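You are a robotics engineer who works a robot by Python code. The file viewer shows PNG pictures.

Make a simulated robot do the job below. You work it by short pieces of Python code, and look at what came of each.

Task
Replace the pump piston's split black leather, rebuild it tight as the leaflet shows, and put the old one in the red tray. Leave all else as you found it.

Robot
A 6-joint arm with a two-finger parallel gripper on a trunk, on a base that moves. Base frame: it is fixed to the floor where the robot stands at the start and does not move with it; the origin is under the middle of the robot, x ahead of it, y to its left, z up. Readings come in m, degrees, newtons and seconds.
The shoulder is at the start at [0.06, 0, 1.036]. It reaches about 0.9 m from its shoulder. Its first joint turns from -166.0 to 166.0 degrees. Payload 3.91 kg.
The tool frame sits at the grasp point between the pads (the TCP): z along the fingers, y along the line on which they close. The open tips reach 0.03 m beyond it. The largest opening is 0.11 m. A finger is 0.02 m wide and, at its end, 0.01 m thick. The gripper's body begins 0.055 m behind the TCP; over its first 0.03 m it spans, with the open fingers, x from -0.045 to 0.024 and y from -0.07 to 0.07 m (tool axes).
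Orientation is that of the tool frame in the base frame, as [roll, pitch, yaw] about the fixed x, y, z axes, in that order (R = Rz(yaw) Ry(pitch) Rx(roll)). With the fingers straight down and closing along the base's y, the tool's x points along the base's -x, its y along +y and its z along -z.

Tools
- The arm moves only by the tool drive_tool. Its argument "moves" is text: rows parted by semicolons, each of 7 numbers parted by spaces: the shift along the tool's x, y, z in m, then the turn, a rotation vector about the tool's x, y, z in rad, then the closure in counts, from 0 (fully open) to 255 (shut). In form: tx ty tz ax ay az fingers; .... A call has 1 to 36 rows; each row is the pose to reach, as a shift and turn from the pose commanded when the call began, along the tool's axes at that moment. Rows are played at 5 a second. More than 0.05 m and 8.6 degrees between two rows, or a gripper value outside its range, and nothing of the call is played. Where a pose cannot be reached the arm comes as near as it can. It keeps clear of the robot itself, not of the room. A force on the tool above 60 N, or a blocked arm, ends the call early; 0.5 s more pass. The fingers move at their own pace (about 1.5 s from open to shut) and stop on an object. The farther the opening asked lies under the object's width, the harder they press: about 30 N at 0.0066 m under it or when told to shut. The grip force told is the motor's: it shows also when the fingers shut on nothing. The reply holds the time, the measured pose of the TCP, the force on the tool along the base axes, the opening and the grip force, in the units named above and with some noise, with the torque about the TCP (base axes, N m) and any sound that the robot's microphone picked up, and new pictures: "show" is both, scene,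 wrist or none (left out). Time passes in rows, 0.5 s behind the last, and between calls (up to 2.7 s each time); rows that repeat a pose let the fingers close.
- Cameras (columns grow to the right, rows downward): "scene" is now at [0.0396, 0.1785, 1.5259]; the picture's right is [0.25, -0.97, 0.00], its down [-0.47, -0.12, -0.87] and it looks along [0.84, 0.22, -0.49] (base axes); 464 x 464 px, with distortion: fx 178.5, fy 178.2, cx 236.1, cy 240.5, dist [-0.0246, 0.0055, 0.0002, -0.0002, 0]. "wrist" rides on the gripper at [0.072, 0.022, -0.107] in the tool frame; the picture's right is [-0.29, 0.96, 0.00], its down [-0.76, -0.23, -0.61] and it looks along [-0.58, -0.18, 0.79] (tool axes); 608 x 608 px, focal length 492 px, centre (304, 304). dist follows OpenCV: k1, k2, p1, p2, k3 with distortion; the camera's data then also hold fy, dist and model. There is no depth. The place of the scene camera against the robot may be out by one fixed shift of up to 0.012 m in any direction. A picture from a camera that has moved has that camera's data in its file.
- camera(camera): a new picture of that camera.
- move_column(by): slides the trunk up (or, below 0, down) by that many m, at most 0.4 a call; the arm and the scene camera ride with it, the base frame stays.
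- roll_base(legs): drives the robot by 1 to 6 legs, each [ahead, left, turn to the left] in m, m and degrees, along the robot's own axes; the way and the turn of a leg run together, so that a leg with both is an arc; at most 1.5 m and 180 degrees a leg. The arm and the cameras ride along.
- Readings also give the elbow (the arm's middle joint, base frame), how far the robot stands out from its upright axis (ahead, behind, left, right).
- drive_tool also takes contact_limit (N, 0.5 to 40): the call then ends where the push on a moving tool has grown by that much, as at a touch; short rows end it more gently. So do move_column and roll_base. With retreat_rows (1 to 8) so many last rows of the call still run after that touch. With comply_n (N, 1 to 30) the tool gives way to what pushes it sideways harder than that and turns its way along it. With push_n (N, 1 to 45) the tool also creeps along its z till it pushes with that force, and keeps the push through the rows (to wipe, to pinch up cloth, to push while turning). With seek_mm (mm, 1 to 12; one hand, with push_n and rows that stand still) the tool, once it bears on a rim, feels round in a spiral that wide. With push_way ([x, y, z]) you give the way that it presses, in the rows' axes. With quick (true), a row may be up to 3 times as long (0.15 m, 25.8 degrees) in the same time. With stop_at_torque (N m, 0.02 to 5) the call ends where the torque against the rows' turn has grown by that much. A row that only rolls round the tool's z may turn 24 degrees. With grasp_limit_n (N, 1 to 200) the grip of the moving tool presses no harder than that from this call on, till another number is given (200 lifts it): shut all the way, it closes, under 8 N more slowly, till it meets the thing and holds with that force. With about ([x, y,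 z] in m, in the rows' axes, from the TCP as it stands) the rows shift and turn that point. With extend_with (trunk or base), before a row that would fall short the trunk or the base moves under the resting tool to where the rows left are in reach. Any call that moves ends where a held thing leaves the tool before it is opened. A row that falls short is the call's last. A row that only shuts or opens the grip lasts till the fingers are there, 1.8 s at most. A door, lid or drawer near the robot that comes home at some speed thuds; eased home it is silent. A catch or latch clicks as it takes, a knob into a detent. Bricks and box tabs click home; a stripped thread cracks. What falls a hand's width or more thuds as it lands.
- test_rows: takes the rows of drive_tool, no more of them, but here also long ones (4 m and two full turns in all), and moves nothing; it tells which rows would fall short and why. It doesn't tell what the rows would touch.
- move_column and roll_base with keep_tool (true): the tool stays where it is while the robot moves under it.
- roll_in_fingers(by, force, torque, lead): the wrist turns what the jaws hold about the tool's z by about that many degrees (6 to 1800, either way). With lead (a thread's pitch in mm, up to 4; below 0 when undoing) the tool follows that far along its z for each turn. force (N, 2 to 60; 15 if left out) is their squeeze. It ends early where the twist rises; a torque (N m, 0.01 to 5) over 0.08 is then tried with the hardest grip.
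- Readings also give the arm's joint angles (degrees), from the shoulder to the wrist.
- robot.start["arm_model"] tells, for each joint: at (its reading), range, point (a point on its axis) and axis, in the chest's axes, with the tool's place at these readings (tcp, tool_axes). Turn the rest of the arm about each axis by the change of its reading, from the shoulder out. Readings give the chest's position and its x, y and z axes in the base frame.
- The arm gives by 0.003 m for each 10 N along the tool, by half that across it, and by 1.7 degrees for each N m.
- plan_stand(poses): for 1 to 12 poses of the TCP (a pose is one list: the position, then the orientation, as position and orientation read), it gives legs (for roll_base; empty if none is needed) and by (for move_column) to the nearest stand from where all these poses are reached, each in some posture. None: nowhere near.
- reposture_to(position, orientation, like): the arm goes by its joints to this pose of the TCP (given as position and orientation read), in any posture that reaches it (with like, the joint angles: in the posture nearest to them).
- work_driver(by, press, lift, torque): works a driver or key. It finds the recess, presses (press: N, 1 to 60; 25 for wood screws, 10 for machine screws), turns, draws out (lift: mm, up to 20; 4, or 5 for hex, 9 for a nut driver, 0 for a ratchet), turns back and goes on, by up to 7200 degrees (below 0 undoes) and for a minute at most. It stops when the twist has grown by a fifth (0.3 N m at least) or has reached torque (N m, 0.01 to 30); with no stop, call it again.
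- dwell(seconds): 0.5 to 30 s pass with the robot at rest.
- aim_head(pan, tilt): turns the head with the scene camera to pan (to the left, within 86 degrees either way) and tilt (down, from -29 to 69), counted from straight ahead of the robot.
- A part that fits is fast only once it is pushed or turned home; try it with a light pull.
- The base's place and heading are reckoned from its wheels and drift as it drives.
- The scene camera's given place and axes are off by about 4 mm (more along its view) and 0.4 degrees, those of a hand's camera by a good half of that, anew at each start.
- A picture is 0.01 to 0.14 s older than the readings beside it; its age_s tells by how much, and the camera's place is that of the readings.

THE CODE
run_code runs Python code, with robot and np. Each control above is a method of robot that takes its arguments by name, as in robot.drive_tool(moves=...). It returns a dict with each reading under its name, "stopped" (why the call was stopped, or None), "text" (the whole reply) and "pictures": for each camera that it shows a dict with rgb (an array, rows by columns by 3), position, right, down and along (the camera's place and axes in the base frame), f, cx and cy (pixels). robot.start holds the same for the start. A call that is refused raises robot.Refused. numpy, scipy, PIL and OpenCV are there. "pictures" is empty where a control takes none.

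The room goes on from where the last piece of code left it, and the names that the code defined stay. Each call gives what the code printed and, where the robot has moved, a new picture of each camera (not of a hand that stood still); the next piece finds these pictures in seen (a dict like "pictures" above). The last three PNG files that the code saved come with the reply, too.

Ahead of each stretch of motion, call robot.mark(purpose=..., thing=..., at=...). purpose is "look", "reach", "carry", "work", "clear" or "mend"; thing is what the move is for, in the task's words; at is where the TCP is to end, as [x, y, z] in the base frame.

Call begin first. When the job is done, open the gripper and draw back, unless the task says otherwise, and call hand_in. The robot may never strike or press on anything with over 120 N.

Request:
begin()

```text
The code runs in /workdir/runs/start0.
time_s: 0.0
position: [0.416, -0.1956, 1.1148]
orientation: [-179.9, 0.0, 180.0]
ft_force: [-0.3, 0.4, 0.2]
wrist_torque: [0.02, -0.01, -0.02]
width: 0.1101
gripper_force: 0.1
joint angles: [28.8, 16.9, 0.0, 80.4, 0.0, 82.7, -28.8]
elbow: [0.1263, -0.0361, 1.3941]
trunk travel left (down, up): [-0.476, 0.114]
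robot x, y, heading: [-0.0042, -0.002, -0.1]
stands out: [0.469, 0.296, 0.296, 0.296]
chest position: [0.0008, 0.0016, 1.0355]
chest axes: [[1.0, 0.0, -0.0004], [0.0, 1.0, -0.0001], [0.0004, 0.0001, 1.0]]
head pan, tilt: [14.5, 29.3]
at 0 s; pictures: scene, wrist
```

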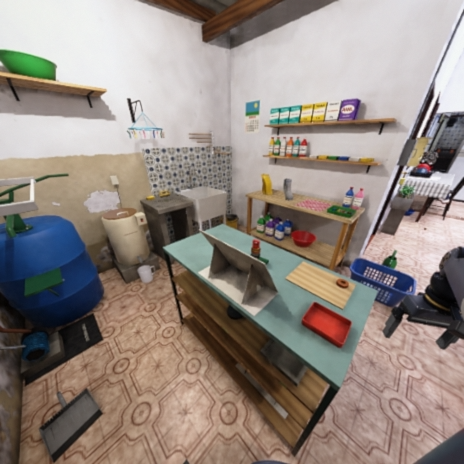

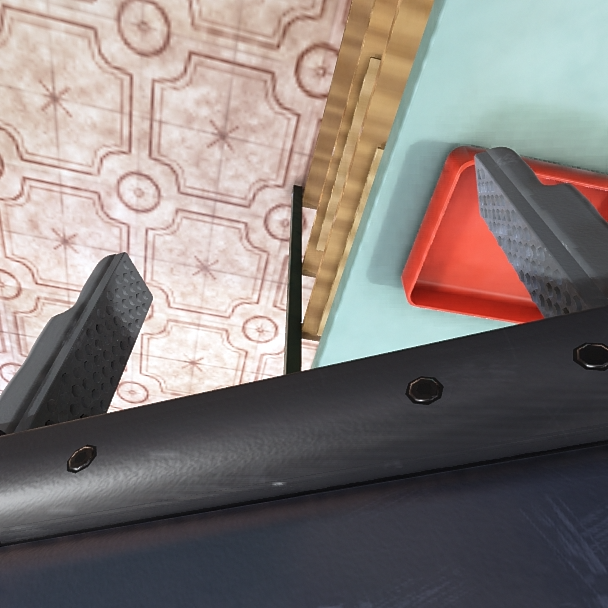

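```python
from PIL import Image
import cv2
s=robot.start
for k,v in s.items():
    if k not in('pictures',): print(k,v)
for c,p in s['pictures'].items():
    print(c,{k:v for k,v in p.items() if k!='rgb'})
im=Image.fromarray(s['pictures']['scene']['rgb'])
im.crop((150,200,400,400)).resize((1250,1000),Image.LANCZOS).save('a.png')
```

```text
stopped None
text time_s: 0.0
position: [0.416, -0.1956, 1.1148]
orientation: [-179.9, 0.0, 180.0]
ft_force: [-0.3, 0.4, 0.2]
wrist_torque: [0.02, -0.01, -0.02]
width: 0.1101
gripper_force: 0.1
joint angles: [28.8, 16.9, 0.0, 80.4, 0.0, 82.7, -28.8]
elbow: [0.1263, -0.0361, 1.3941]
trunk travel left (down, up): [-0.476, 0.114]
robot x, y, heading: [-0.0042, -0.002, -0.1]
stands out: [0.469, 0.296, 0.296, 0.296]
chest position: [0.0008, 0.0016, 1.0355]
chest axes: [[1.0, 0.0, -0.0004], [0.0, 1.0, -0.0001], [0.0004, 0.0001, 1.0]]
head pan, tilt: [14.5, 29.3]
time_s 0.0
position [0.416, -0.1956, 1.1148]
orientation [-179.9, 0.0, 180.0]
ft_force [-0.3, 0.4, 0.2]
wrist_torque [0.02, -0.01, -0.02]
width 0.1101
gripper_force 0.1
joint angles [28.8, 16.9, 0.0, 80.4, 0.0, 82.7, -28.8]
elbow [0.1263, -0.0361, 1.3941]
trunk travel left (down, up) [-0.476, 0.114]
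robot x, y, heading [-0.0042, -0.002, -0.1]
stands out [0.469, 0.296, 0.296, 0.296]
chest position [0.0008, 0.0016, 1.0355]
chest axes [[1.0, 0.0, -0.0004], [0.0, 1.0, -0.0001], [0.0004, 0.0001, 1.0]]
head pan, tilt [14.5, 29.3]
arm_model {'at': [28.77, 16.88, 0.0, 80.44, -0.01, 82.68, -28.77], 'range': [[-164.0, 164.0], [-84.0, 118.0], [0.0, 0.0], [2.0, 152.0], [-164.0, 164.0], [-115.0, 115.0], [-172.0, 172.0]], 'point': [[0.0596, -0.0001, -0.1654], [0.0596, -0.0001, 0.0002], [0.0873, -0.0154, 0.1047], [0.1269, -0.0372, 0.3572], [0.2171, -0.0867, 0.3138], [0.4157, -0.1957, 0.2848], [0.4157, -0.1957, 0.2148]], 'axis': [[0.0004, 0.0001, -1.0], [0.4813, 0.8765, 0.0003], [0.0, 0.0, 0.0], [0.4813, 0.8765, 0.0003], [0.8694, -0.4774, -0.1271], [0.4813, 0.8765, 0.0002], [0.0004, 0.0, -1.0]], 'slides': [False, False, False, False, False, False, False], 'tcp': [0.4158, -0.1957, 0.0798], 'tool_axes': [[-1.0, 0.0001, -0.0004], [0.0001, 1.0, 0.0], [0.0004, 0.0, -1.0]]}
scene {'position': array([0.0396, 0.1785, 1.5259]), 'right': array([ 0.2498, -0.9683,  0.    ]), 'down': array([-0.4747, -0.1224, -0.8716]), 'along': array([ 0.844 ,  0.2178, -0.4902]), 'f': 178.5, 'cx': 236.1, 'cy': 240.5, 'fy': 178.2, 'dist': array([-0.0246,  0.0055,  0.0002, -0.0002,  0.    ]), 'model': 'radial', 'age_s': 0.047}
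wrist {'position': array([ 0.3448, -0.1735,  1.2219]), 'right': array([0.2904, 0.9569, 0.0019]), 'down': array([ 0.7599, -0.2318,  0.6074]), 'along': array([ 0.5817, -0.1749, -0.7945]), 'f': 492.1, 'cx': 304.0, 'cy': 304.0, 'age_s': 0.032}
at 0 s; pictures: a.png
```

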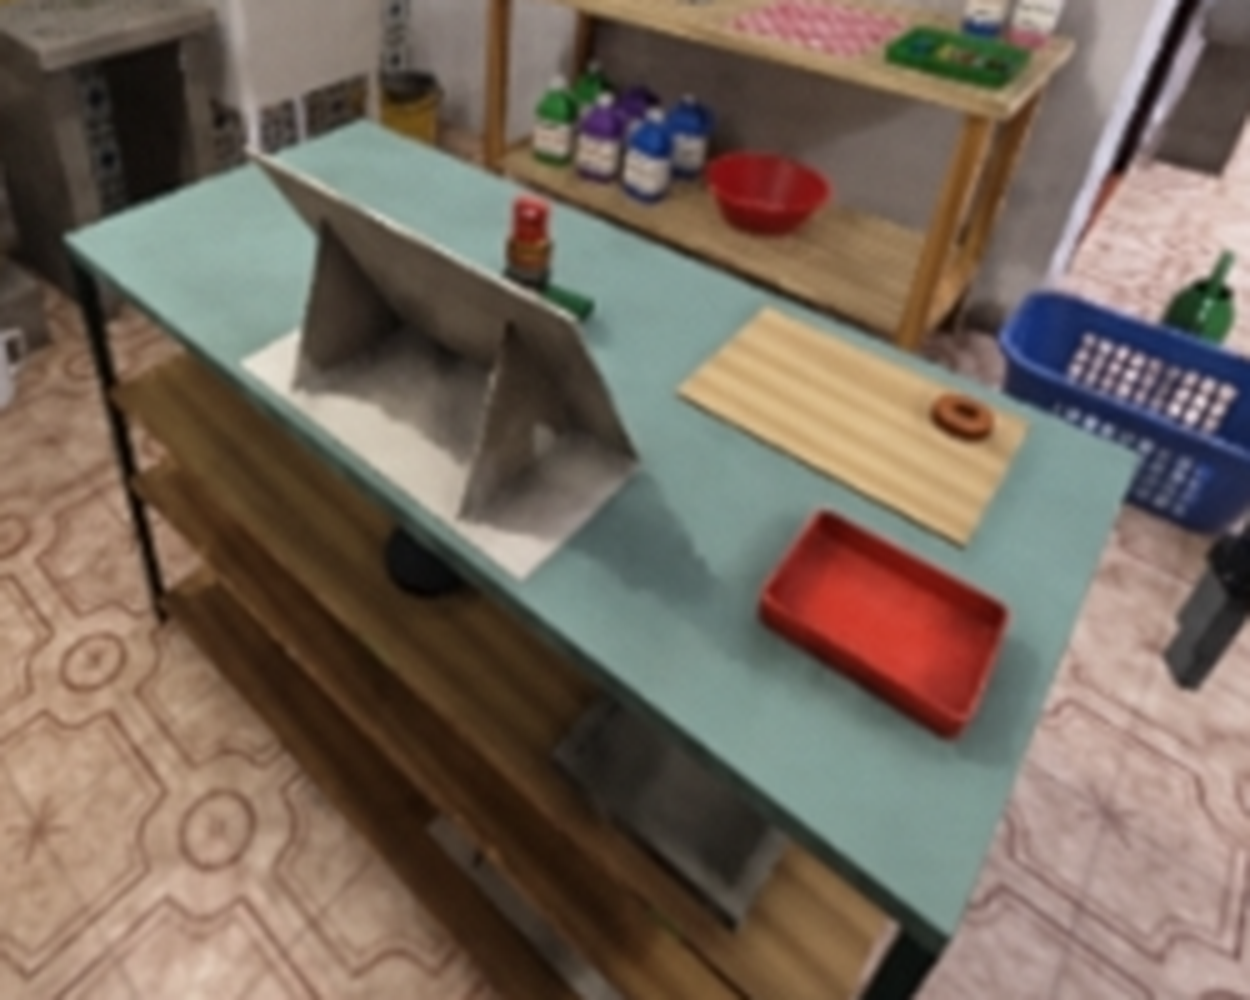

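```python
def ray(p,u,v):
    fy=p.get('fy',p['f'])
    if 'dist' in p:
        K=np.array([[p['f'],0,p['cx']],[0,fy,p['cy']],[0,0,1]])
        x,y=cv2.undistortPoints(np.array([[[u,v]]],float),K,np.array(p['dist'],float))[0,0]
    else:
        x,y=(u-p['cx'])/p['f'],(v-p['cy'])/fy
    d=np.array(p['right'])*x+np.array(p['down'])*y+np.array(p['along'])
    return np.array(p['position']),d/np.linalg.norm(d)
def onz(p,u,v,z):
    o,d=ray(p,u,v); return o+d*(z-o[2])/d[2]
def proj(p,P):
    q=np.array(P,float)-p['position']; c=np.array([q@p['right'],q@p['down'],q@p['along']])
    fy=p.get('fy',p['f'])
    K=np.array([[p['f'],0,p['cx']],[0,fy,p['cy']],[0,0,1]])
    return cv2.projectPoints(c.reshape(1,1,3),np.zeros(3),np.zeros(3),K,np.array(p.get('dist',np.zeros(5)),float))[0].ravel()
def tri(obs):
    A=np.zeros((3,3));b=np.zeros(3);R=[]
    for p,u,v in obs:
        o,d=ray(p,u,v);M=np.eye(3)-np.outer(d,d);A+=M;b+=M@o;R.append((o,M))
    X=np.linalg.solve(A,b)
    return X,[round(float(np.linalg.norm(M@(X-o))),4) for o,M in R]
def crop(p,box,name,sc=None,grid=None):
    im=Image.fromarray(p['rgb']).crop(box)
    sc=sc or max(1,int(1100/max(im.size)))
    im=im.resize((im.size[0]*sc,im.size[1]*sc),Image.BICUBIC)
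    if grid:
        from PIL import ImageDraw
        d=ImageDraw.Draw(im)
        for u in range((box[0]//grid+1)*grid,box[2],grid):
            x=(u-box[0]+.5)*sc; d.line([(x,0),(x,12)],fill=(255,255,0)); d.text((x+2,12),str(u),fill=(255,255,0))
            for v in range((box[1]//grid+1)*grid,box[3],grid):
                y=(v-box[1]+.5)*sc; d.ellipse([x-1,y-1,x+1,y+1],fill=(255,255,0))
        for v in range((box[1]//grid+1)*grid,box[3],grid):
            y=(v-box[1]+.5)*sc; d.line([(0,y),(12,y)],fill=(255,255,0)); d.text((14,y-4),str(v),fill=(255,255,0))
    im.save(name)
np.set_printoptions(precision=4,suppress=True)
S0=s['pictures']['scene'];W0=s['pictures']['wrist']
print('tray near right corner',tri([(S0,341,346),(W0,405,305)]))
print('tray near right corner',tri([(S0,302,321),(W0,405,305)]))
print('tray near right corner',tri([(S0,341,343),(W0,450,148)]))
for n,(u,v) in dict(legNR=(294,449),legNL=(182,323),shelfR=(331,272),shelfL=(247,234),basket=(385,307),basket2=(352,283),basket3=(412,298),barrel=(90,315),mat=(103,340),dustpan=(102,412)).items():
    print(n,onz(S0,u,v,0))
for z in (0.75,0.8,0.85,0.9):
    print(z,[onz(S0,u,v,z)[:2] for u,v in [(339.5,387),(377,291),(223,224),(163,247.5)]])
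crop(S0,(232,130,464,464),'a.png',4,20)
```

```text
tray near right corner (array([ 0.6064, -0.1528,  0.811 ]), [0.0566, 0.0566])
tray near right corner (array([ 1.2299, -0.1441,  0.0958]), [0.0217, 0.0217])
tray near right corner (array([ 0.503 , -0.1057,  0.8702]), [0.0059, 0.0059])
legNR [ 0.3953 -0.0712  0.    ]
legNL [0.9699 0.955  0.    ]
shelfR [ 2.1517 -0.5845  0.    ]
shelfL [2.9575 0.7215 0.    ]
basket [ 1.6675 -1.031   0.    ]
basket2 [ 1.9867 -0.7965  0.    ]
basket3 [ 1.8833 -1.3868  0.    ]
barrel [0.8097 1.9012 0.    ]
mat [0.6358 1.5457 0.    ]
dustpan [0.2472 1.1309 0.    ]
0.75 [array([ 0.4169, -0.112 ]), array([ 0.9902, -0.4432]), array([1.6875, 0.7474]), array([1.1085, 1.0823])]
0.8 [array([ 0.3926, -0.0933]), array([ 0.929 , -0.4031]), array([1.5813, 0.7107]), array([1.0396, 1.0241])]
0.85 [array([ 0.3682, -0.0746]), array([ 0.8677, -0.3631]), array([1.4751, 0.6741]), array([0.9707, 0.9658])]
0.9 [array([ 0.3439, -0.0559]), array([ 0.8065, -0.323 ]), array([1.3689, 0.6374]), array([0.9018, 0.9076])]
at 0 s; pictures: a.png
```

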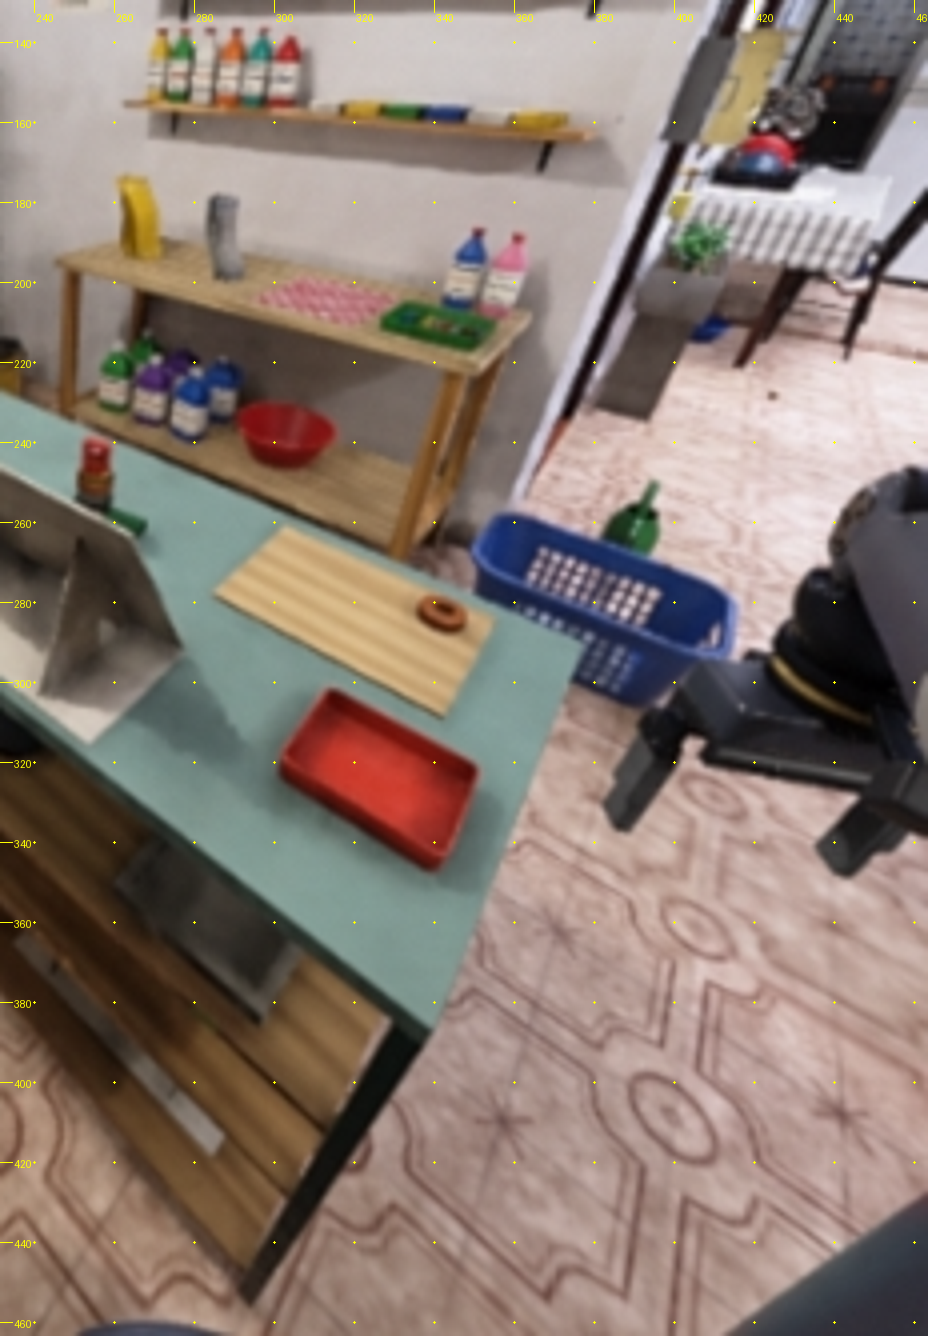

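```python
robot.mark(purpose="look",thing="the way round the table",at=s['position'])
r=robot.aim_head(pan=-50,tilt=40)
S1=r['pictures']['scene']
nn=np.array([0.866,-0.5]);tt=np.array([0.5,0.866])
def topview(ps,z,x0,x1,y0,y1,res,name,step=None):
    xs=np.arange(x0,x1,res);ys=np.arange(y1,y0,-res)
    X,Y=np.meshgrid(xs,ys);P=np.stack([X,Y,np.full_like(X,z)],-1)
    out=np.zeros(X.shape+(3,),np.uint8)
    for p in ps:
        q=P-p['position'];a=q@p['along'];x=(q@p['right'])/a;y=(q@p['down'])/a
        k=p.get('dist',np.zeros(5));r2=x*x+y*y;g=1+k[0]*r2+k[1]*r2*r2
        u=(p['f']*(x*g+2*k[2]*x*y+k[3]*(r2+2*x*x))+p['cx']).astype('f');v=(p.get('fy',p['f'])*(y*g+k[2]*(r2+2*y*y)+2*k[3]*x*y)+p['cy']).astype('f')
        m=(a>0)&(u>=0)&(v>=0)&(u<p['rgb'].shape[1])&(v<p['rgb'].shape[0])
        w=cv2.remap(p['rgb'],u,v,cv2.INTER_CUBIC);out[m]=w[m]
    if step:
        for x in np.arange(np.ceil(x0/step)*step,x1,step):
            c=int((x-x0)/res);cv2.putText(out,'%.2f'%x,(c,12),0,0.4,(255,255,0))
            for y in np.arange(np.ceil(y0/step)*step,y1,step):
                cv2.circle(out,(c,int((y1-y)/res)),2,(255,255,0),-1)
        for y in np.arange(np.ceil(y0/step)*step,y1,step):
            cv2.putText(out,'%.2f'%y,(0,int((y1-y)/res)),0,0.4,(255,255,0))
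    Image.fromarray(out).save(name);return out
topview([S0,S1],0,-1,3,-2,2,0.004,'a.png',0.5)
print(onz(S0,256,259,0.86),onz(S0,342,283,0.85),onz(S0,326,324,0.86))
```

```text
[0.9828 0.2898 0.86  ] [ 0.8887 -0.1997  0.85  ] [ 0.5901 -0.0672  0.86  ]
at 2 s; pictures: scene, wrist, a.png
```

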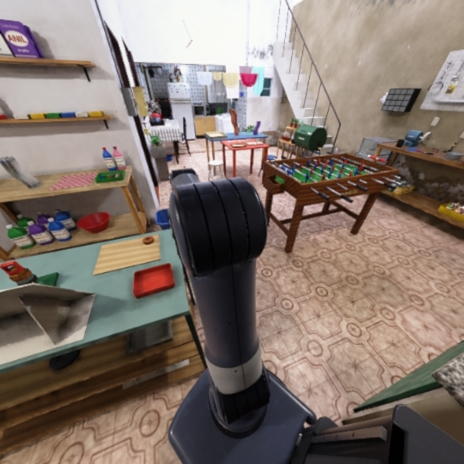

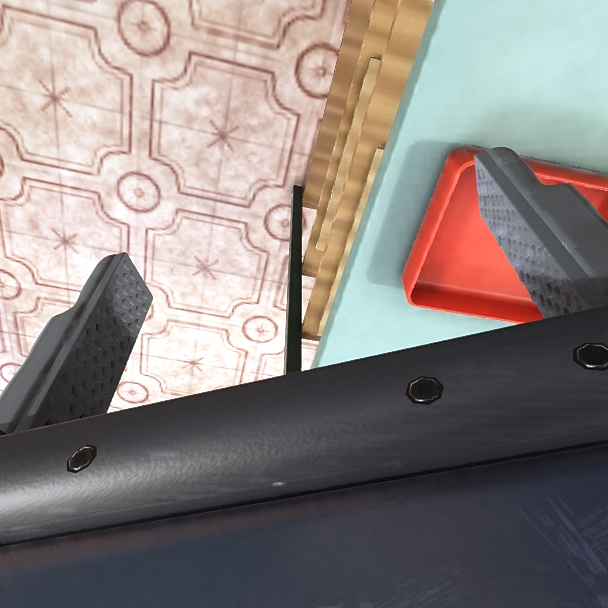

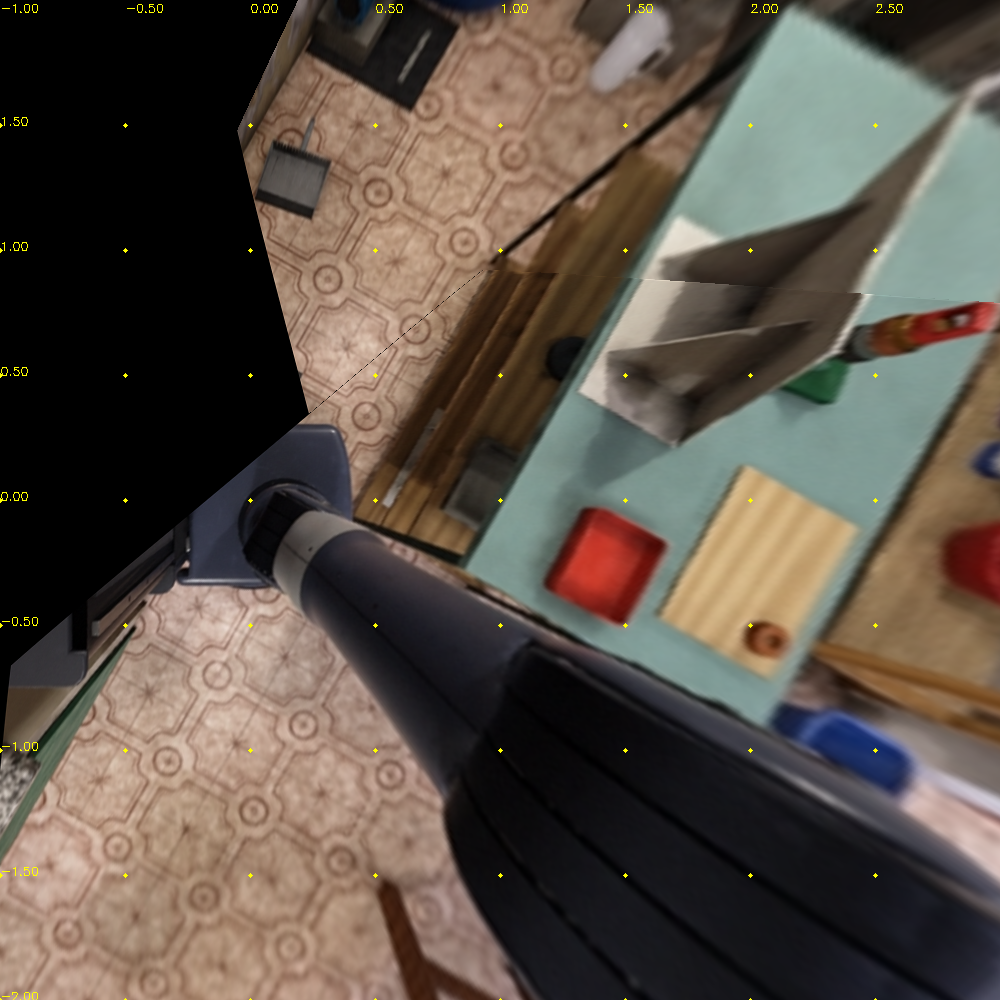

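```python
def nt(n,t): return n*nn+t*tt
def leg(a,b):
    th=np.radians(b[2]-a[2]);h=np.radians(a[2]);d=np.array(b[:2])-np.array(a[:2])
    d=np.array([[np.cos(h),np.sin(h)],[-np.sin(h),np.cos(h)]])@d
    if abs(th)>1e-6:
        V=np.array([[np.sin(th),-(1-np.cos(th))],[1-np.cos(th),np.sin(th)]])/th
        d=np.linalg.solve(V,d)
    return [round(float(d[0]),4),round(float(d[1]),4),round(float(b[2]-a[2]),2)]
for uv in [(289,251),(353,233),(268,222)]:
    P=onz(S1,*uv,0)[:2];print(P@nn,P@tt)
wps=[r['robot x, y, heading'],[*nt(0.25,-0.32),10],[*nt(1.05,-0.32),65],[*nt(1.38,0.08),125]]
legs=[leg(a,b) for a,b in zip(wps,wps[1:])];print(legs)
def tcp_at(b,loc=(0.42,-0.194),z=1.115):
    h=np.radians(b[2]);return [float(b[0]+loc[0]*np.cos(h)-loc[1]*np.sin(h)),float(b[1]+loc[0]*np.sin(h)+loc[1]*np.cos(h)),z]
robot.mark(purpose="reach",thing="the pump piston, from the leaflet's side of the table",at=tcp_at(wps[-1]))
robot.aim_head(pan=-15,tilt=42)
r=robot.roll_base(legs=legs);print(r['text'])
S2=r['pictures']['scene']
```

```text
1.2404147422969525 -1.0891428471848525
1.247507956964724 -2.1403184278906693
1.8963423665925436 -1.1448691783621379
[[0.026, -0.4044, 10.1], [0.3182, -0.7682, 55.0], [0.1449, -0.5233, 60.0]]
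time_s: 12.5
position: [1.1366, -0.148, 1.1147]
orientation: [180.0, 0.0, -53.0]
ft_force: [0.0, 0.7, 0.0]
wrist_torque: [0.01, 0.03, -0.01]
width: 0.1101
gripper_force: 0.1
joint angles: [28.8, 16.9, 0.0, 80.4, 0.0, 82.7, -28.8]
elbow: [1.1836, -0.4749, 1.3933]
trunk travel left (down, up): [-0.476, 0.114]
robot x, y, heading: [1.2301, -0.5997, 127.2]
stands out: [0.469, 0.296, 0.296, 0.296]
chest position: [1.2308, -0.5979, 1.0349]
chest axes: [[-0.6024, 0.7982, -0.0004], [-0.7982, -0.6024, -0.0003], [-0.0004, 0.0001, 1.0]]
head pan, tilt: [-15.0, 42.1]
cut short: leg 2, 3
at 13 s; pictures: scene, wrist
```

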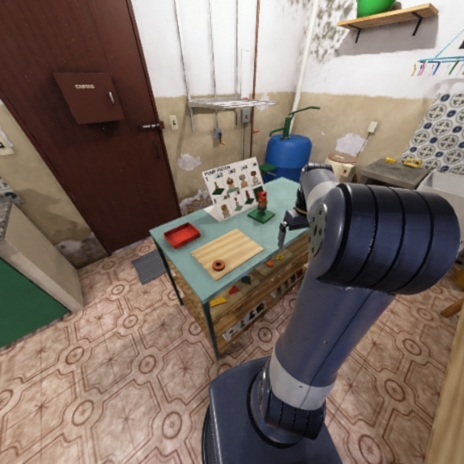

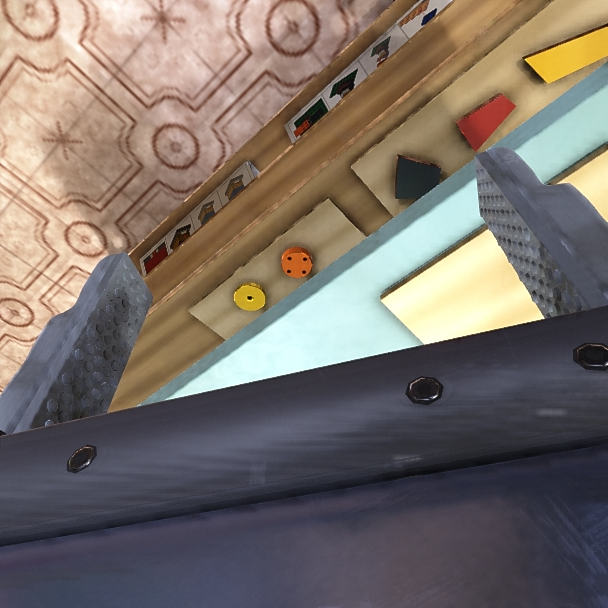

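```python
crop(S2,(140,140,320,320),'a.png',6,10)
print({k:v for k,v in S2.items() if k!='rgb'})
print('leather',tri([(S0,342,282.5),(S2,218.5,264.5)]))
print('corner',tri([(S0,377,291),(S2,203,302)]))
print('corner',tri([(S0,339.5,386),(S2,149.5,230.5)]))
```

```text
{'position': array([ 1.1096, -0.6509,  1.5041]), 'right': array([0.927 , 0.375 , 0.0003]), 'down': array([ 0.2517, -0.6214, -0.742 ]), 'along': array([-0.278 ,  0.6879, -0.6704]), 'f': 178.5, 'cx': 236.1, 'cy': 240.5, 'fy': 178.2, 'dist': array([-0.0246,  0.0055,  0.0002, -0.0002,  0.    ]), 'model': 'radial', 'age_s': 0.043}
leather (array([ 0.8429, -0.1864,  0.8837]), [0.0079, 0.0079])
corner (array([ 0.8583, -0.3637,  0.8543]), [0.0058, 0.0058])
corner (array([ 0.3567, -0.0846,  0.86  ]), [0.0162, 0.0162])
at 13 s; pictures: a.png
```

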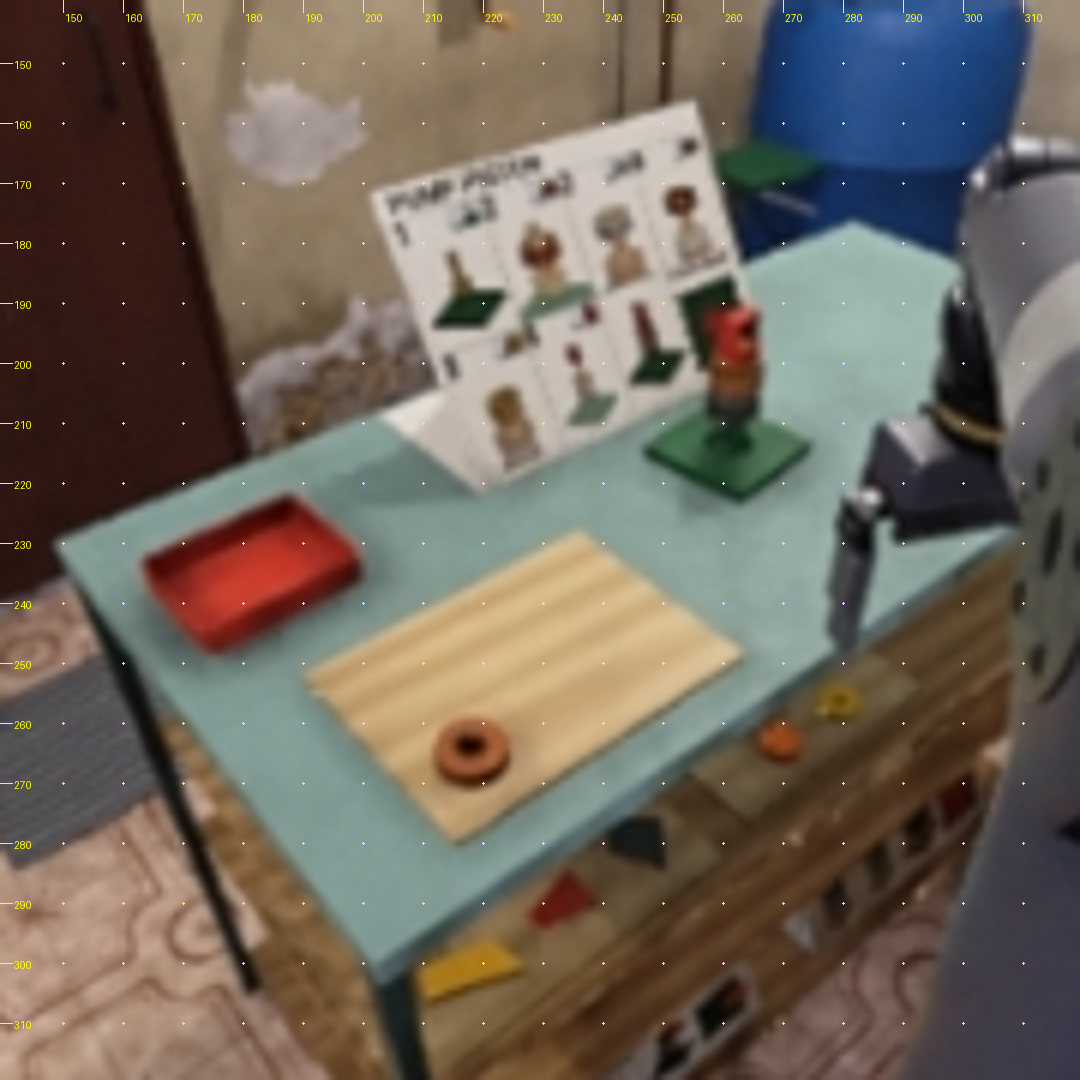

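```python
zt=0.855
for n_,uv in dict(c1=(203,302),c2=(149.5,230.5),c3=(282,176.5),e=(280,248),e2=(307,229),b1=(190,253),b2=(236,228),b3=(263.5,248.5),b4=(215,280),g1=(246.5,215.5),g2=(263,223),g3=(275,214),l1=(220,221.5),tray=(181,238),leather=(218,266)).items():
    P=onz(S2,*uv,zt);print(n_,P[:2],round(P[:2]@nn,3),round(P[:2]@tt,3))
topview([S2],zt,0.2,1.5,-0.5,0.8,0.00125,'a.png',0.1)
```

```text
c1 [ 0.8553 -0.3689] 0.925 0.108
c2 [ 0.341  -0.0932] 0.342 0.09
c3 [0.9011 0.9765] 0.292 1.296
e [1.0735 0.0468] 0.906 0.577
e2 [1.1883 0.2648] 0.897 0.823
b1 [ 0.6604 -0.1593] 0.652 0.192
b2 [0.7987 0.1168] 0.633 0.5
b3 [0.9949 0.011 ] 0.856 0.507
b4 [ 0.8517 -0.2579] 0.867 0.202
g1 [0.8124 0.2628] 0.572 0.634
g2 [0.9326 0.2243] 0.695 0.661
g3 [0.9785 0.3491] 0.673 0.792
l1 [0.6831 0.1399] 0.522 0.463
tray [ 0.5507 -0.0799] 0.517 0.206
leather [ 0.8288 -0.1822] 0.809 0.257
at 13 s; pictures: a.png
```

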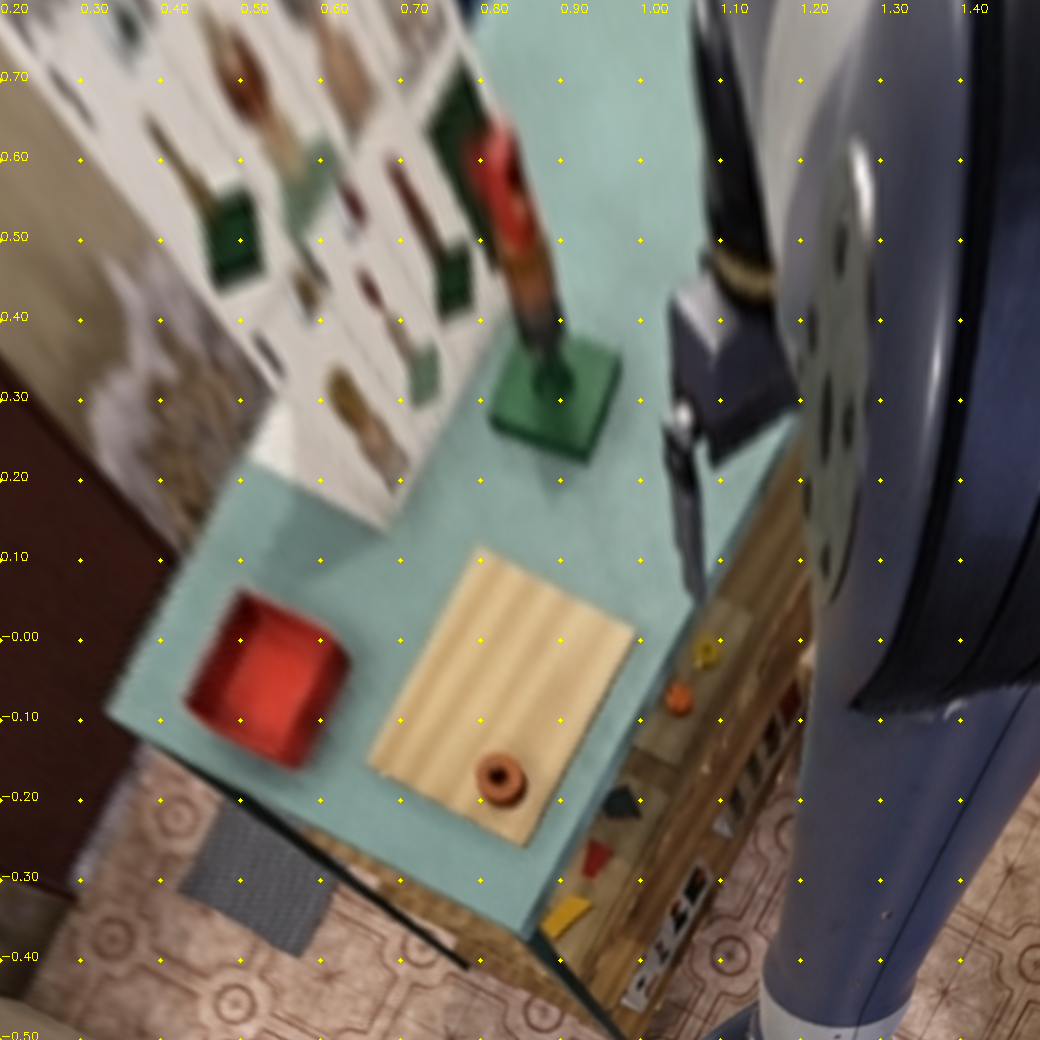

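```python
b=[*nt(1.25,0.53),152.2]
L=leg(r['robot x, y, heading'],b);print(L)
robot.mark(purpose="reach",thing="the pump piston",at=tcp_at(b))
r=robot.roll_base(legs=[L]);print(r['text'])
S3=r['pictures']['scene']
crop(S3,(80,110,330,330),'a.png',5,10)
```

```text
[0.1925, -0.4099, 25.0]
time_s: 15.1
position: [1.0658, 0.2036, 1.1133]
orientation: [179.9, -0.1, -27.1]
ft_force: [0.0, 0.5, -0.3]
wrist_torque: [-0.04, 0.0, -0.01]
width: 0.1101
gripper_force: 0.0
joint angles: [28.8, 16.9, 0.0, 80.4, 0.0, 82.7, -28.8]
elbow: [1.2526, -0.0711, 1.3918]
trunk travel left (down, up): [-0.476, 0.114]
robot x, y, heading: [1.3462, -0.1583, 152.6]
stands out: [0.47, 0.296, 0.296, 0.296]
chest position: [1.3482, -0.1602, 1.0355]
chest axes: [[-0.8905, 0.455, -0.0011], [-0.455, -0.8905, 0.0013], [-0.0004, 0.0017, 1.0]]
head pan, tilt: [-15.0, 42.1]
at 15 s; pictures: scene, wrist, a.png
```

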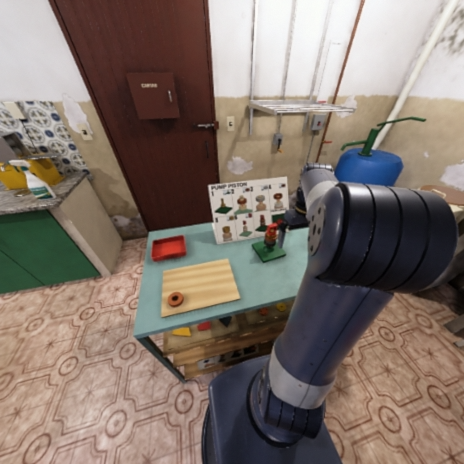

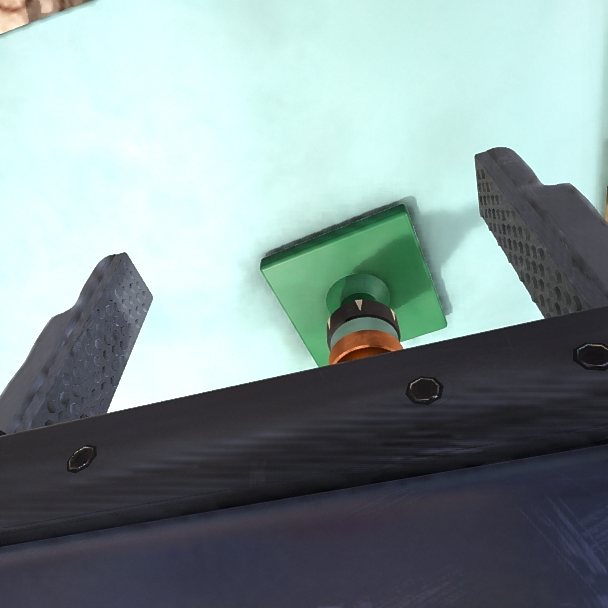

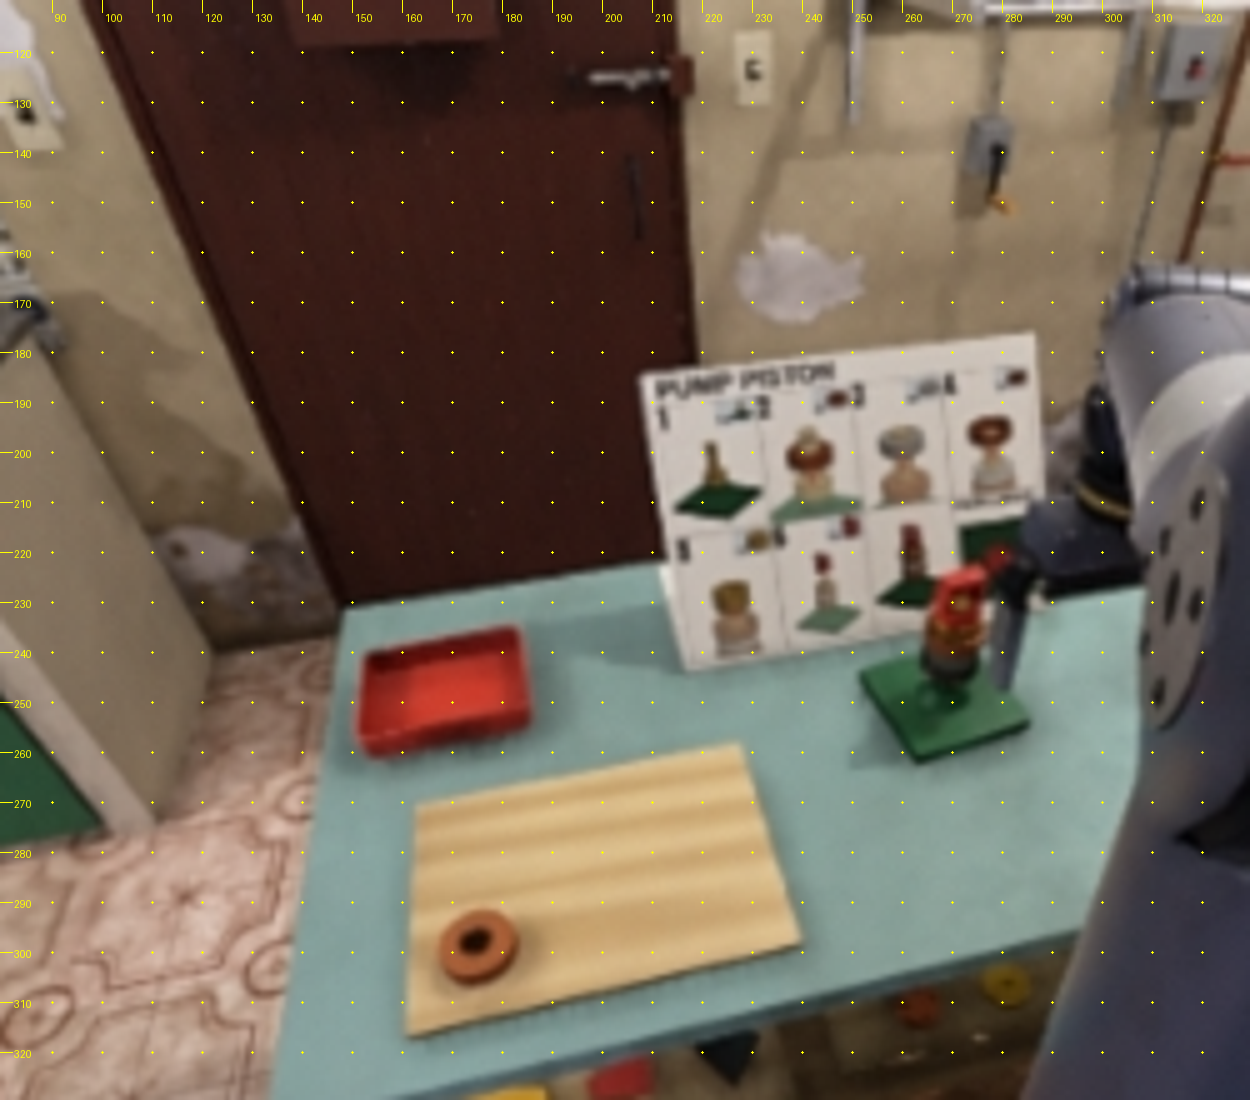

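```python
from scipy.spatial.transform import Rotation as Rot, Slerp
W3=seen['wrist'];S3b=seen['scene']
r=robot.camera(camera='wrist');print(r['text'])
H=np.radians(152.9)
RB=Rot.from_euler('z',H).as_matrix();OB=np.array([1.3482,-0.1602,0])
def toW(P): return RB.T@(np.array(P,float)-OB)
def toB(P): return RB@np.array(P,float)+OB
RD=RB@np.diag([-1.,1,-1])
def ori(yaw=0,pitch=0,roll=0):
    # yaw to the left (deg) from robot's ahead; pitch: fingers lean forward
    return RB@Rot.from_euler('z',yaw,degrees=True).as_matrix()@Rot.from_euler('y',-pitch,degrees=True).as_matrix()@Rot.from_euler('z',roll,degrees=True).as_matrix()@np.diag([-1.,1,-1])
def pose(r): return np.array(r['position'],float),Rot.from_euler('xyz',r['orientation'],degrees=True).as_matrix()
crop(W3,(230,170,480,390),'a.png',4,20)
for a,b_ in [((263.2,261),(404,204)),((285,253.3),(260.5,267)),((251.3,244.3),(447,326))]:
    X,e=tri([(S3b,*a),(W3,*b_)]);print(toW(X),e)
for a,b_ in [((207.3,184),(201,171.5)),((286,176),(255,156)),((216.5,243.5),(220,221.5)),((271,224.5),(262,191.5))]:
    X,e=tri([(S3,*a),(S2,*b_)]);print(toW(X),e)
print({k:v for k,v in W3.items() if k!='rgb'})
```

```text
taken
[ 0.5417 -0.1452  0.8552] [0.0046, 0.0046]
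[ 0.5761 -0.2819  0.8369] [0.0051, 0.0051]
[ 0.6811 -0.1289  0.8485] [0.0011, 0.0011]
[0.8538 0.0514 1.1322] [0.0003, 0.0003]
[ 0.8401 -0.3556  1.1355] [0.0011, 0.0011]
[0.7035 0.0532 0.8772] [0.0, 0.0]
[ 0.6034 -0.1839  1.0284] [0.0023, 0.0023]
{'position': array([1.1206, 0.151 , 1.221 ]), 'right': array([-0.6937, -0.7203, -0.0006]), 'down': array([-0.5734,  0.5517,  0.6058]), 'along': array([-0.436 ,  0.4206, -0.7956]), 'f': 492.1, 'cx': 304.0, 'cy': 304.0, 'age_s': 0.041}
at 15 s; pictures: a.png
```

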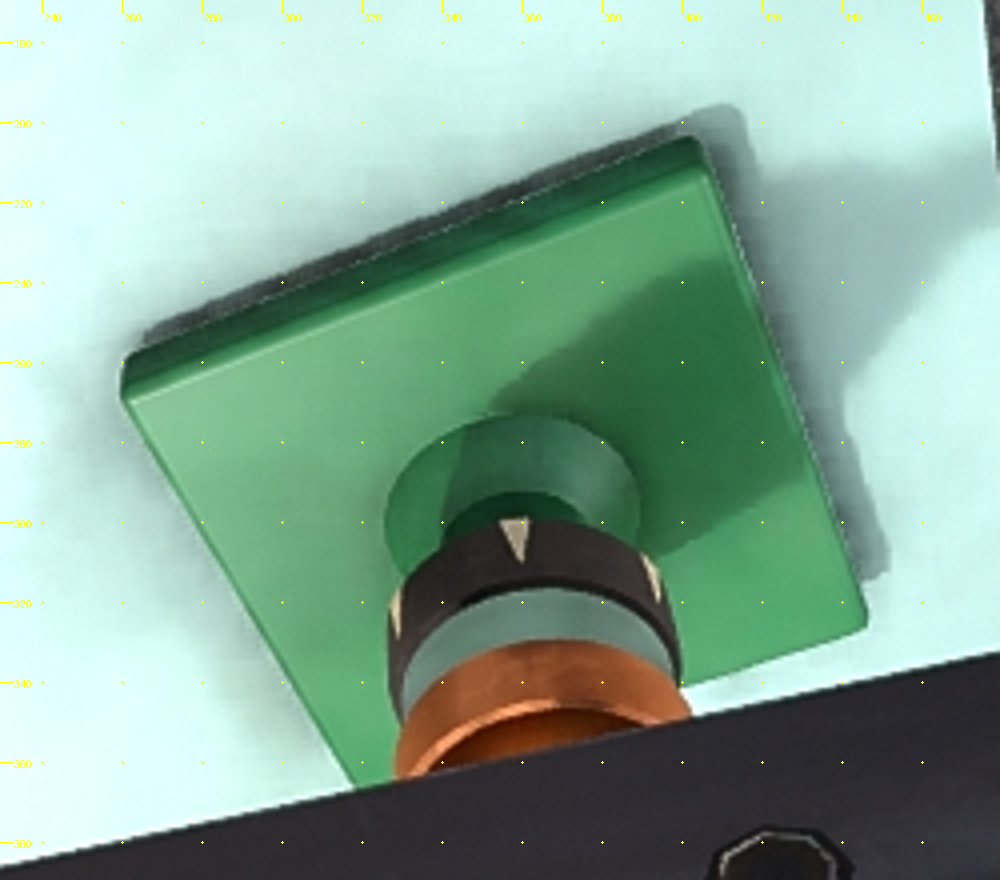

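```python
p3,R3=np.array([1.0658,0.2036,1.1133]),Rot.from_euler('xyz',[179.9,-0.1,-27.1],degrees=True).as_matrix()
p0,R0=pose(s)
CT=dict(position=R0.T@(W0['position']-p0),right=R0.T@W0['right'],down=R0.T@W0['down'],along=R0.T@W0['along'])
CT2=dict(position=R3.T@(W3['position']-p3),right=R3.T@W3['right'],down=R3.T@W3['down'],along=R3.T@W3['along'])
print(CT,CT2)
def wcam(p,R):
    return dict(position=p+R@CT['position'],right=R@CT['right'],down=R@CT['down'],along=R@CT['along'],f=492.1,cx=304.,cy=304.)
free=np.array([(0,0),(608,0),(608,220),(570,180),(505,145),(472,152),(478,215),(540,318),(108,410),(155,298),(125,250),(100,260),(0,390)],np.float32)
Lc=[np.array(x) for x in[(0.86,0.055,1.125),(0.85,-0.36,1.125),(0.72,-0.36,0.85),(0.73,0.055,0.85)]]
pts=[toB((Lc[0]*(1-a)+Lc[1]*a)*(1-b)+(Lc[3]*(1-a)+Lc[2]*a)*b) for a in np.linspace(0,1,6) for b in np.linspace(0.05,1,6)]
from scipy.optimize import minimize
def cost(x):
    c=wcam(toB(x[:3]),ori(*(x[3:]*100)))
    uv=np.array([proj(c,P) for P in pts])
    d=np.array([cv2.pointPolygonTest(free,(float(a),float(b)),True) for a,b in uv])
    area=cv2.contourArea(cv2.convexHull(uv.astype('f')))
    pt=proj(c,toB((0.615,-0.195,1.02)));occ=cv2.pointPolygonTest(cv2.convexHull(uv.astype('f')),tuple(map(float,pt)),True)
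    vis=cv2.pointPolygonTest(free,tuple(map(float,proj(c,toB((0.615,-0.195,0.95))))),True)
    return np.sum(np.maximum(0,8-d)**2)*0.2-np.sqrt(area)+np.maximum(0,occ)**2*0.2+np.maximum(0,15-vis)**2*0.1+300*(x[3]**2+x[5]**2)
res=minimize(cost,[0.5,-0.15,1.25,0,0.3,0],method='Nelder-Mead',options=dict(maxiter=3000,initial_simplex=np.array([0.5,-0.15,1.25,0,0.3,0])+np.vstack([np.zeros(6),0.05*np.eye(6)])))
print(res.x,res.fun)
c=wcam(toB(res.x[:3]),ori(*(res.x[3:]*100)));print([proj(c,toB(P)) for P in Lc],toW(c['position']),proj(c,toB((0.615,-0.195,1.02))),proj(c,toB((0.615,-0.195,0.9))))
```

```text
{'position': array([ 0.0712,  0.0219, -0.1071]), 'right': array([-0.2904,  0.9569, -0.0036]), 'down': array([-0.7599, -0.2329, -0.607 ]), 'along': array([-0.5817, -0.1735,  0.7948])} {'position': array([ 0.0729,  0.022 , -0.1075]), 'right': array([-0.2894,  0.9572,  0.0018]), 'down': array([-0.7607, -0.2289, -0.6075]), 'along': array([-0.5811, -0.1772,  0.7943])}
[ 0.4555 -0.0794  1.3679 -0.0071  0.2354  0.0019] -270.66818403173977
[array([485.0734, 249.0251]), array([157.8198, 326.9881]), array([113.0616, 106.8601]), array([420.9663,   7.5136])] [ 0.3477 -0.0563  1.4376] [187.8551  83.6242] [187.7539  11.0122]
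at 15 s; pictures: none, as the robot has not moved
```

```python
def sim(p,R):
    c=wcam(toB(p),R);im=np.full((608,608,3),60,np.uint8);cv2.fillPoly(im,[free.astype(int)],(230,230,230))
    f=lambda P:tuple(int(x) for x in proj(c,toB(P)))
    g=lambda a,b:(Lc[0]*(1-a)+Lc[1]*a)*(1-b)+(Lc[3]*(1-a)+Lc[2]*a)*b
    for a in np.linspace(0,1,5): cv2.line(im,f(g(a,0)),f(g(a,1)),(0,0,255),1)
    for b in (0,0.08,0.54,1): cv2.line(im,f(g(0,b)),f(g(1,b)),(0,0,255),1)
    cv2.line(im,f((0.615,-0.195,1.01)),f((0.615,-0.195,0.87)),(255,0,0),40)
    return im
ims=[sim((0.46,-0.10,1.27),ori(0,34)),sim((0.48,-0.09,1.30),ori(0,28)),sim((0.47,-0.06,1.24),ori(-8,36))]
Image.fromarray(np.hstack(ims)).save('a.png')
```

```text
at 15 s; pictures: a.png
```

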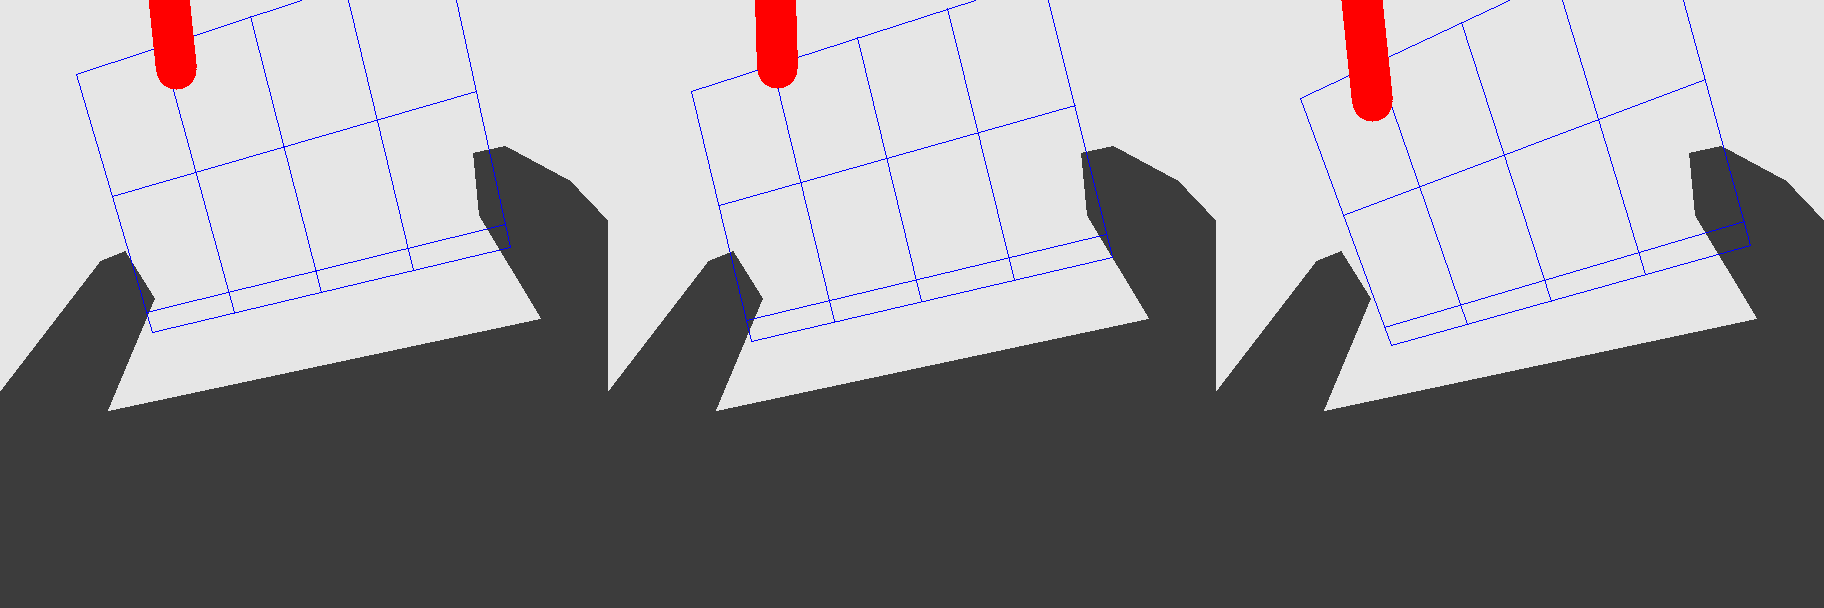

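```python
class St: pass
st=St();st.p=p3.copy();st.R=RD.copy();st.g=0;st.log=[]
def cnt(w): return float(np.clip(255*(1-w/0.11),0,255))
def fmt(poses):
    rows=[]
    for p,R,g in poses:
        d=st.R.T@(p-st.p);a=Rot.from_matrix(st.R.T@R).as_rotvec()
        rows.append('%.5f %.5f %.5f %.5f %.5f %.5f %d'%(*d,*a,round(g)))
    return '; '.join(rows)
def plan(wps,v=0.035,w=6.5,blend=0.02,minrows=2):
    # wps: (p in base, R or None, g or None); smooth path through them with rounded corners
    P=[st.p];Rs=[st.R];G=[st.g]
    for p,R,g in wps:
        P.append(np.array(p,float));Rs.append(Rs[-1] if R is None else R);G.append(G[-1] if g is None else g)
    P=np.array(P);ds=[max(np.linalg.norm(P[i+1]-P[i])/v,np.degrees(Rot.from_matrix(Rs[i].T@Rs[i+1]).magnitude())/w,1e-3) for i in range(len(P)-1)]
    S=np.r_[0,np.cumsum(ds)];T=S[-1];sl=Slerp(S,Rot.from_matrix(Rs))
    n=max(minrows,int(np.ceil(T+2 if T>2 else 2*np.sqrt(2*T))))
    k=np.arange(n)+.5;vel=np.minimum(1,np.minimum(k,n-k)/2);ss=np.cumsum(vel)/vel.sum()*T
    f=lambda x:np.array([np.interp(x,S,P[:,j]) for j in range(3)])
    out=[]
    for x in ss:
        x=min(x,T);h=min(blend/v,x,T-x)
        out.append((np.mean([f(x+e) for e in np.linspace(-h,h,9)],0),sl(x).as_matrix(),np.interp(x,S,G)))
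    return out
def brief(r):
    p,R=pose(r);e=Rot.from_matrix(RB.T@R@np.diag([-1.,1,-1])).as_euler('xyz',degrees=True)
    print('t',r['time_s'],'W',toW(p),'cmd',toW(st.p),'rpy',e.round(1),'F',(RB.T@r['ft_force']).round(1),'T',(RB.T@r['wrist_torque']).round(2),'w',r['width'],'gf',r['gripper_force'],'stop',r['stopped'],'j',r['joint angles'])
    known=('time_s','position','orientation','ft_force','wrist_torque','width','gripper_force','joint angles','elbow','trunk','robot x','stands','chest','head')
    for l in r['text'].split('\n'):
        if not l.startswith(known): print('   ',l)
def play(poses,**kw):
    r=robot.drive_tool(moves=fmt(poses),**kw)
    st.p,st.R,st.g=poses[-1][0].copy(),poses[-1][1].copy(),round(poses[-1][2])
    if r['stopped'] or any(k in kw for k in('push_n','comply_n')): st.p,st.R=pose(r)
    st.r=r;st.log.append(r);brief(r);return r
def go(wps,v=0.035,w=6.5,blend=0.02,hold=0,**kw):
    ps=plan([(toB(p),R,g) for p,R,g in wps],v,w,blend);return play(ps+[ps[-1]]*hold,**kw)
def test(wps,**k):
    print(robot.test_rows(moves=fmt(plan([(toB(p),R,g) for p,R,g in wps],**k)))['text'])
wp=[((0.475,-0.088,1.29),ori(0,25),0)]
test(wp)
robot.mark(purpose="look",thing="the leaflet",at=list(toB(wp[0][0])))
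r=go(wp,show='wrist');W4=r['pictures']['wrist']
Image.fromarray(W4['rgb']).resize((1824,1824),Image.BICUBIC).rotate(180-16,Image.BICUBIC,center=(900,550)).crop((200,0,1600,1150)).save('a.png')
```

```text
every row is in reach
t 17.9 W [ 0.474  -0.0859  1.2924] cmd [ 0.475 -0.088  1.29 ] rpy [  0.2 -24.9  -0.3] F [-0.5  0.2  0.6] T [0.06 0.02 0.04] w 0.1101 gf 0.0 stop None j [15.2, 6.6, 0.0, 65.1, 6.4, 84.2, -14.2]
    joints allow a turn about the tool's z of: [180.0, -150.0]
at 18 s; pictures: scene, wrist, a.png
```

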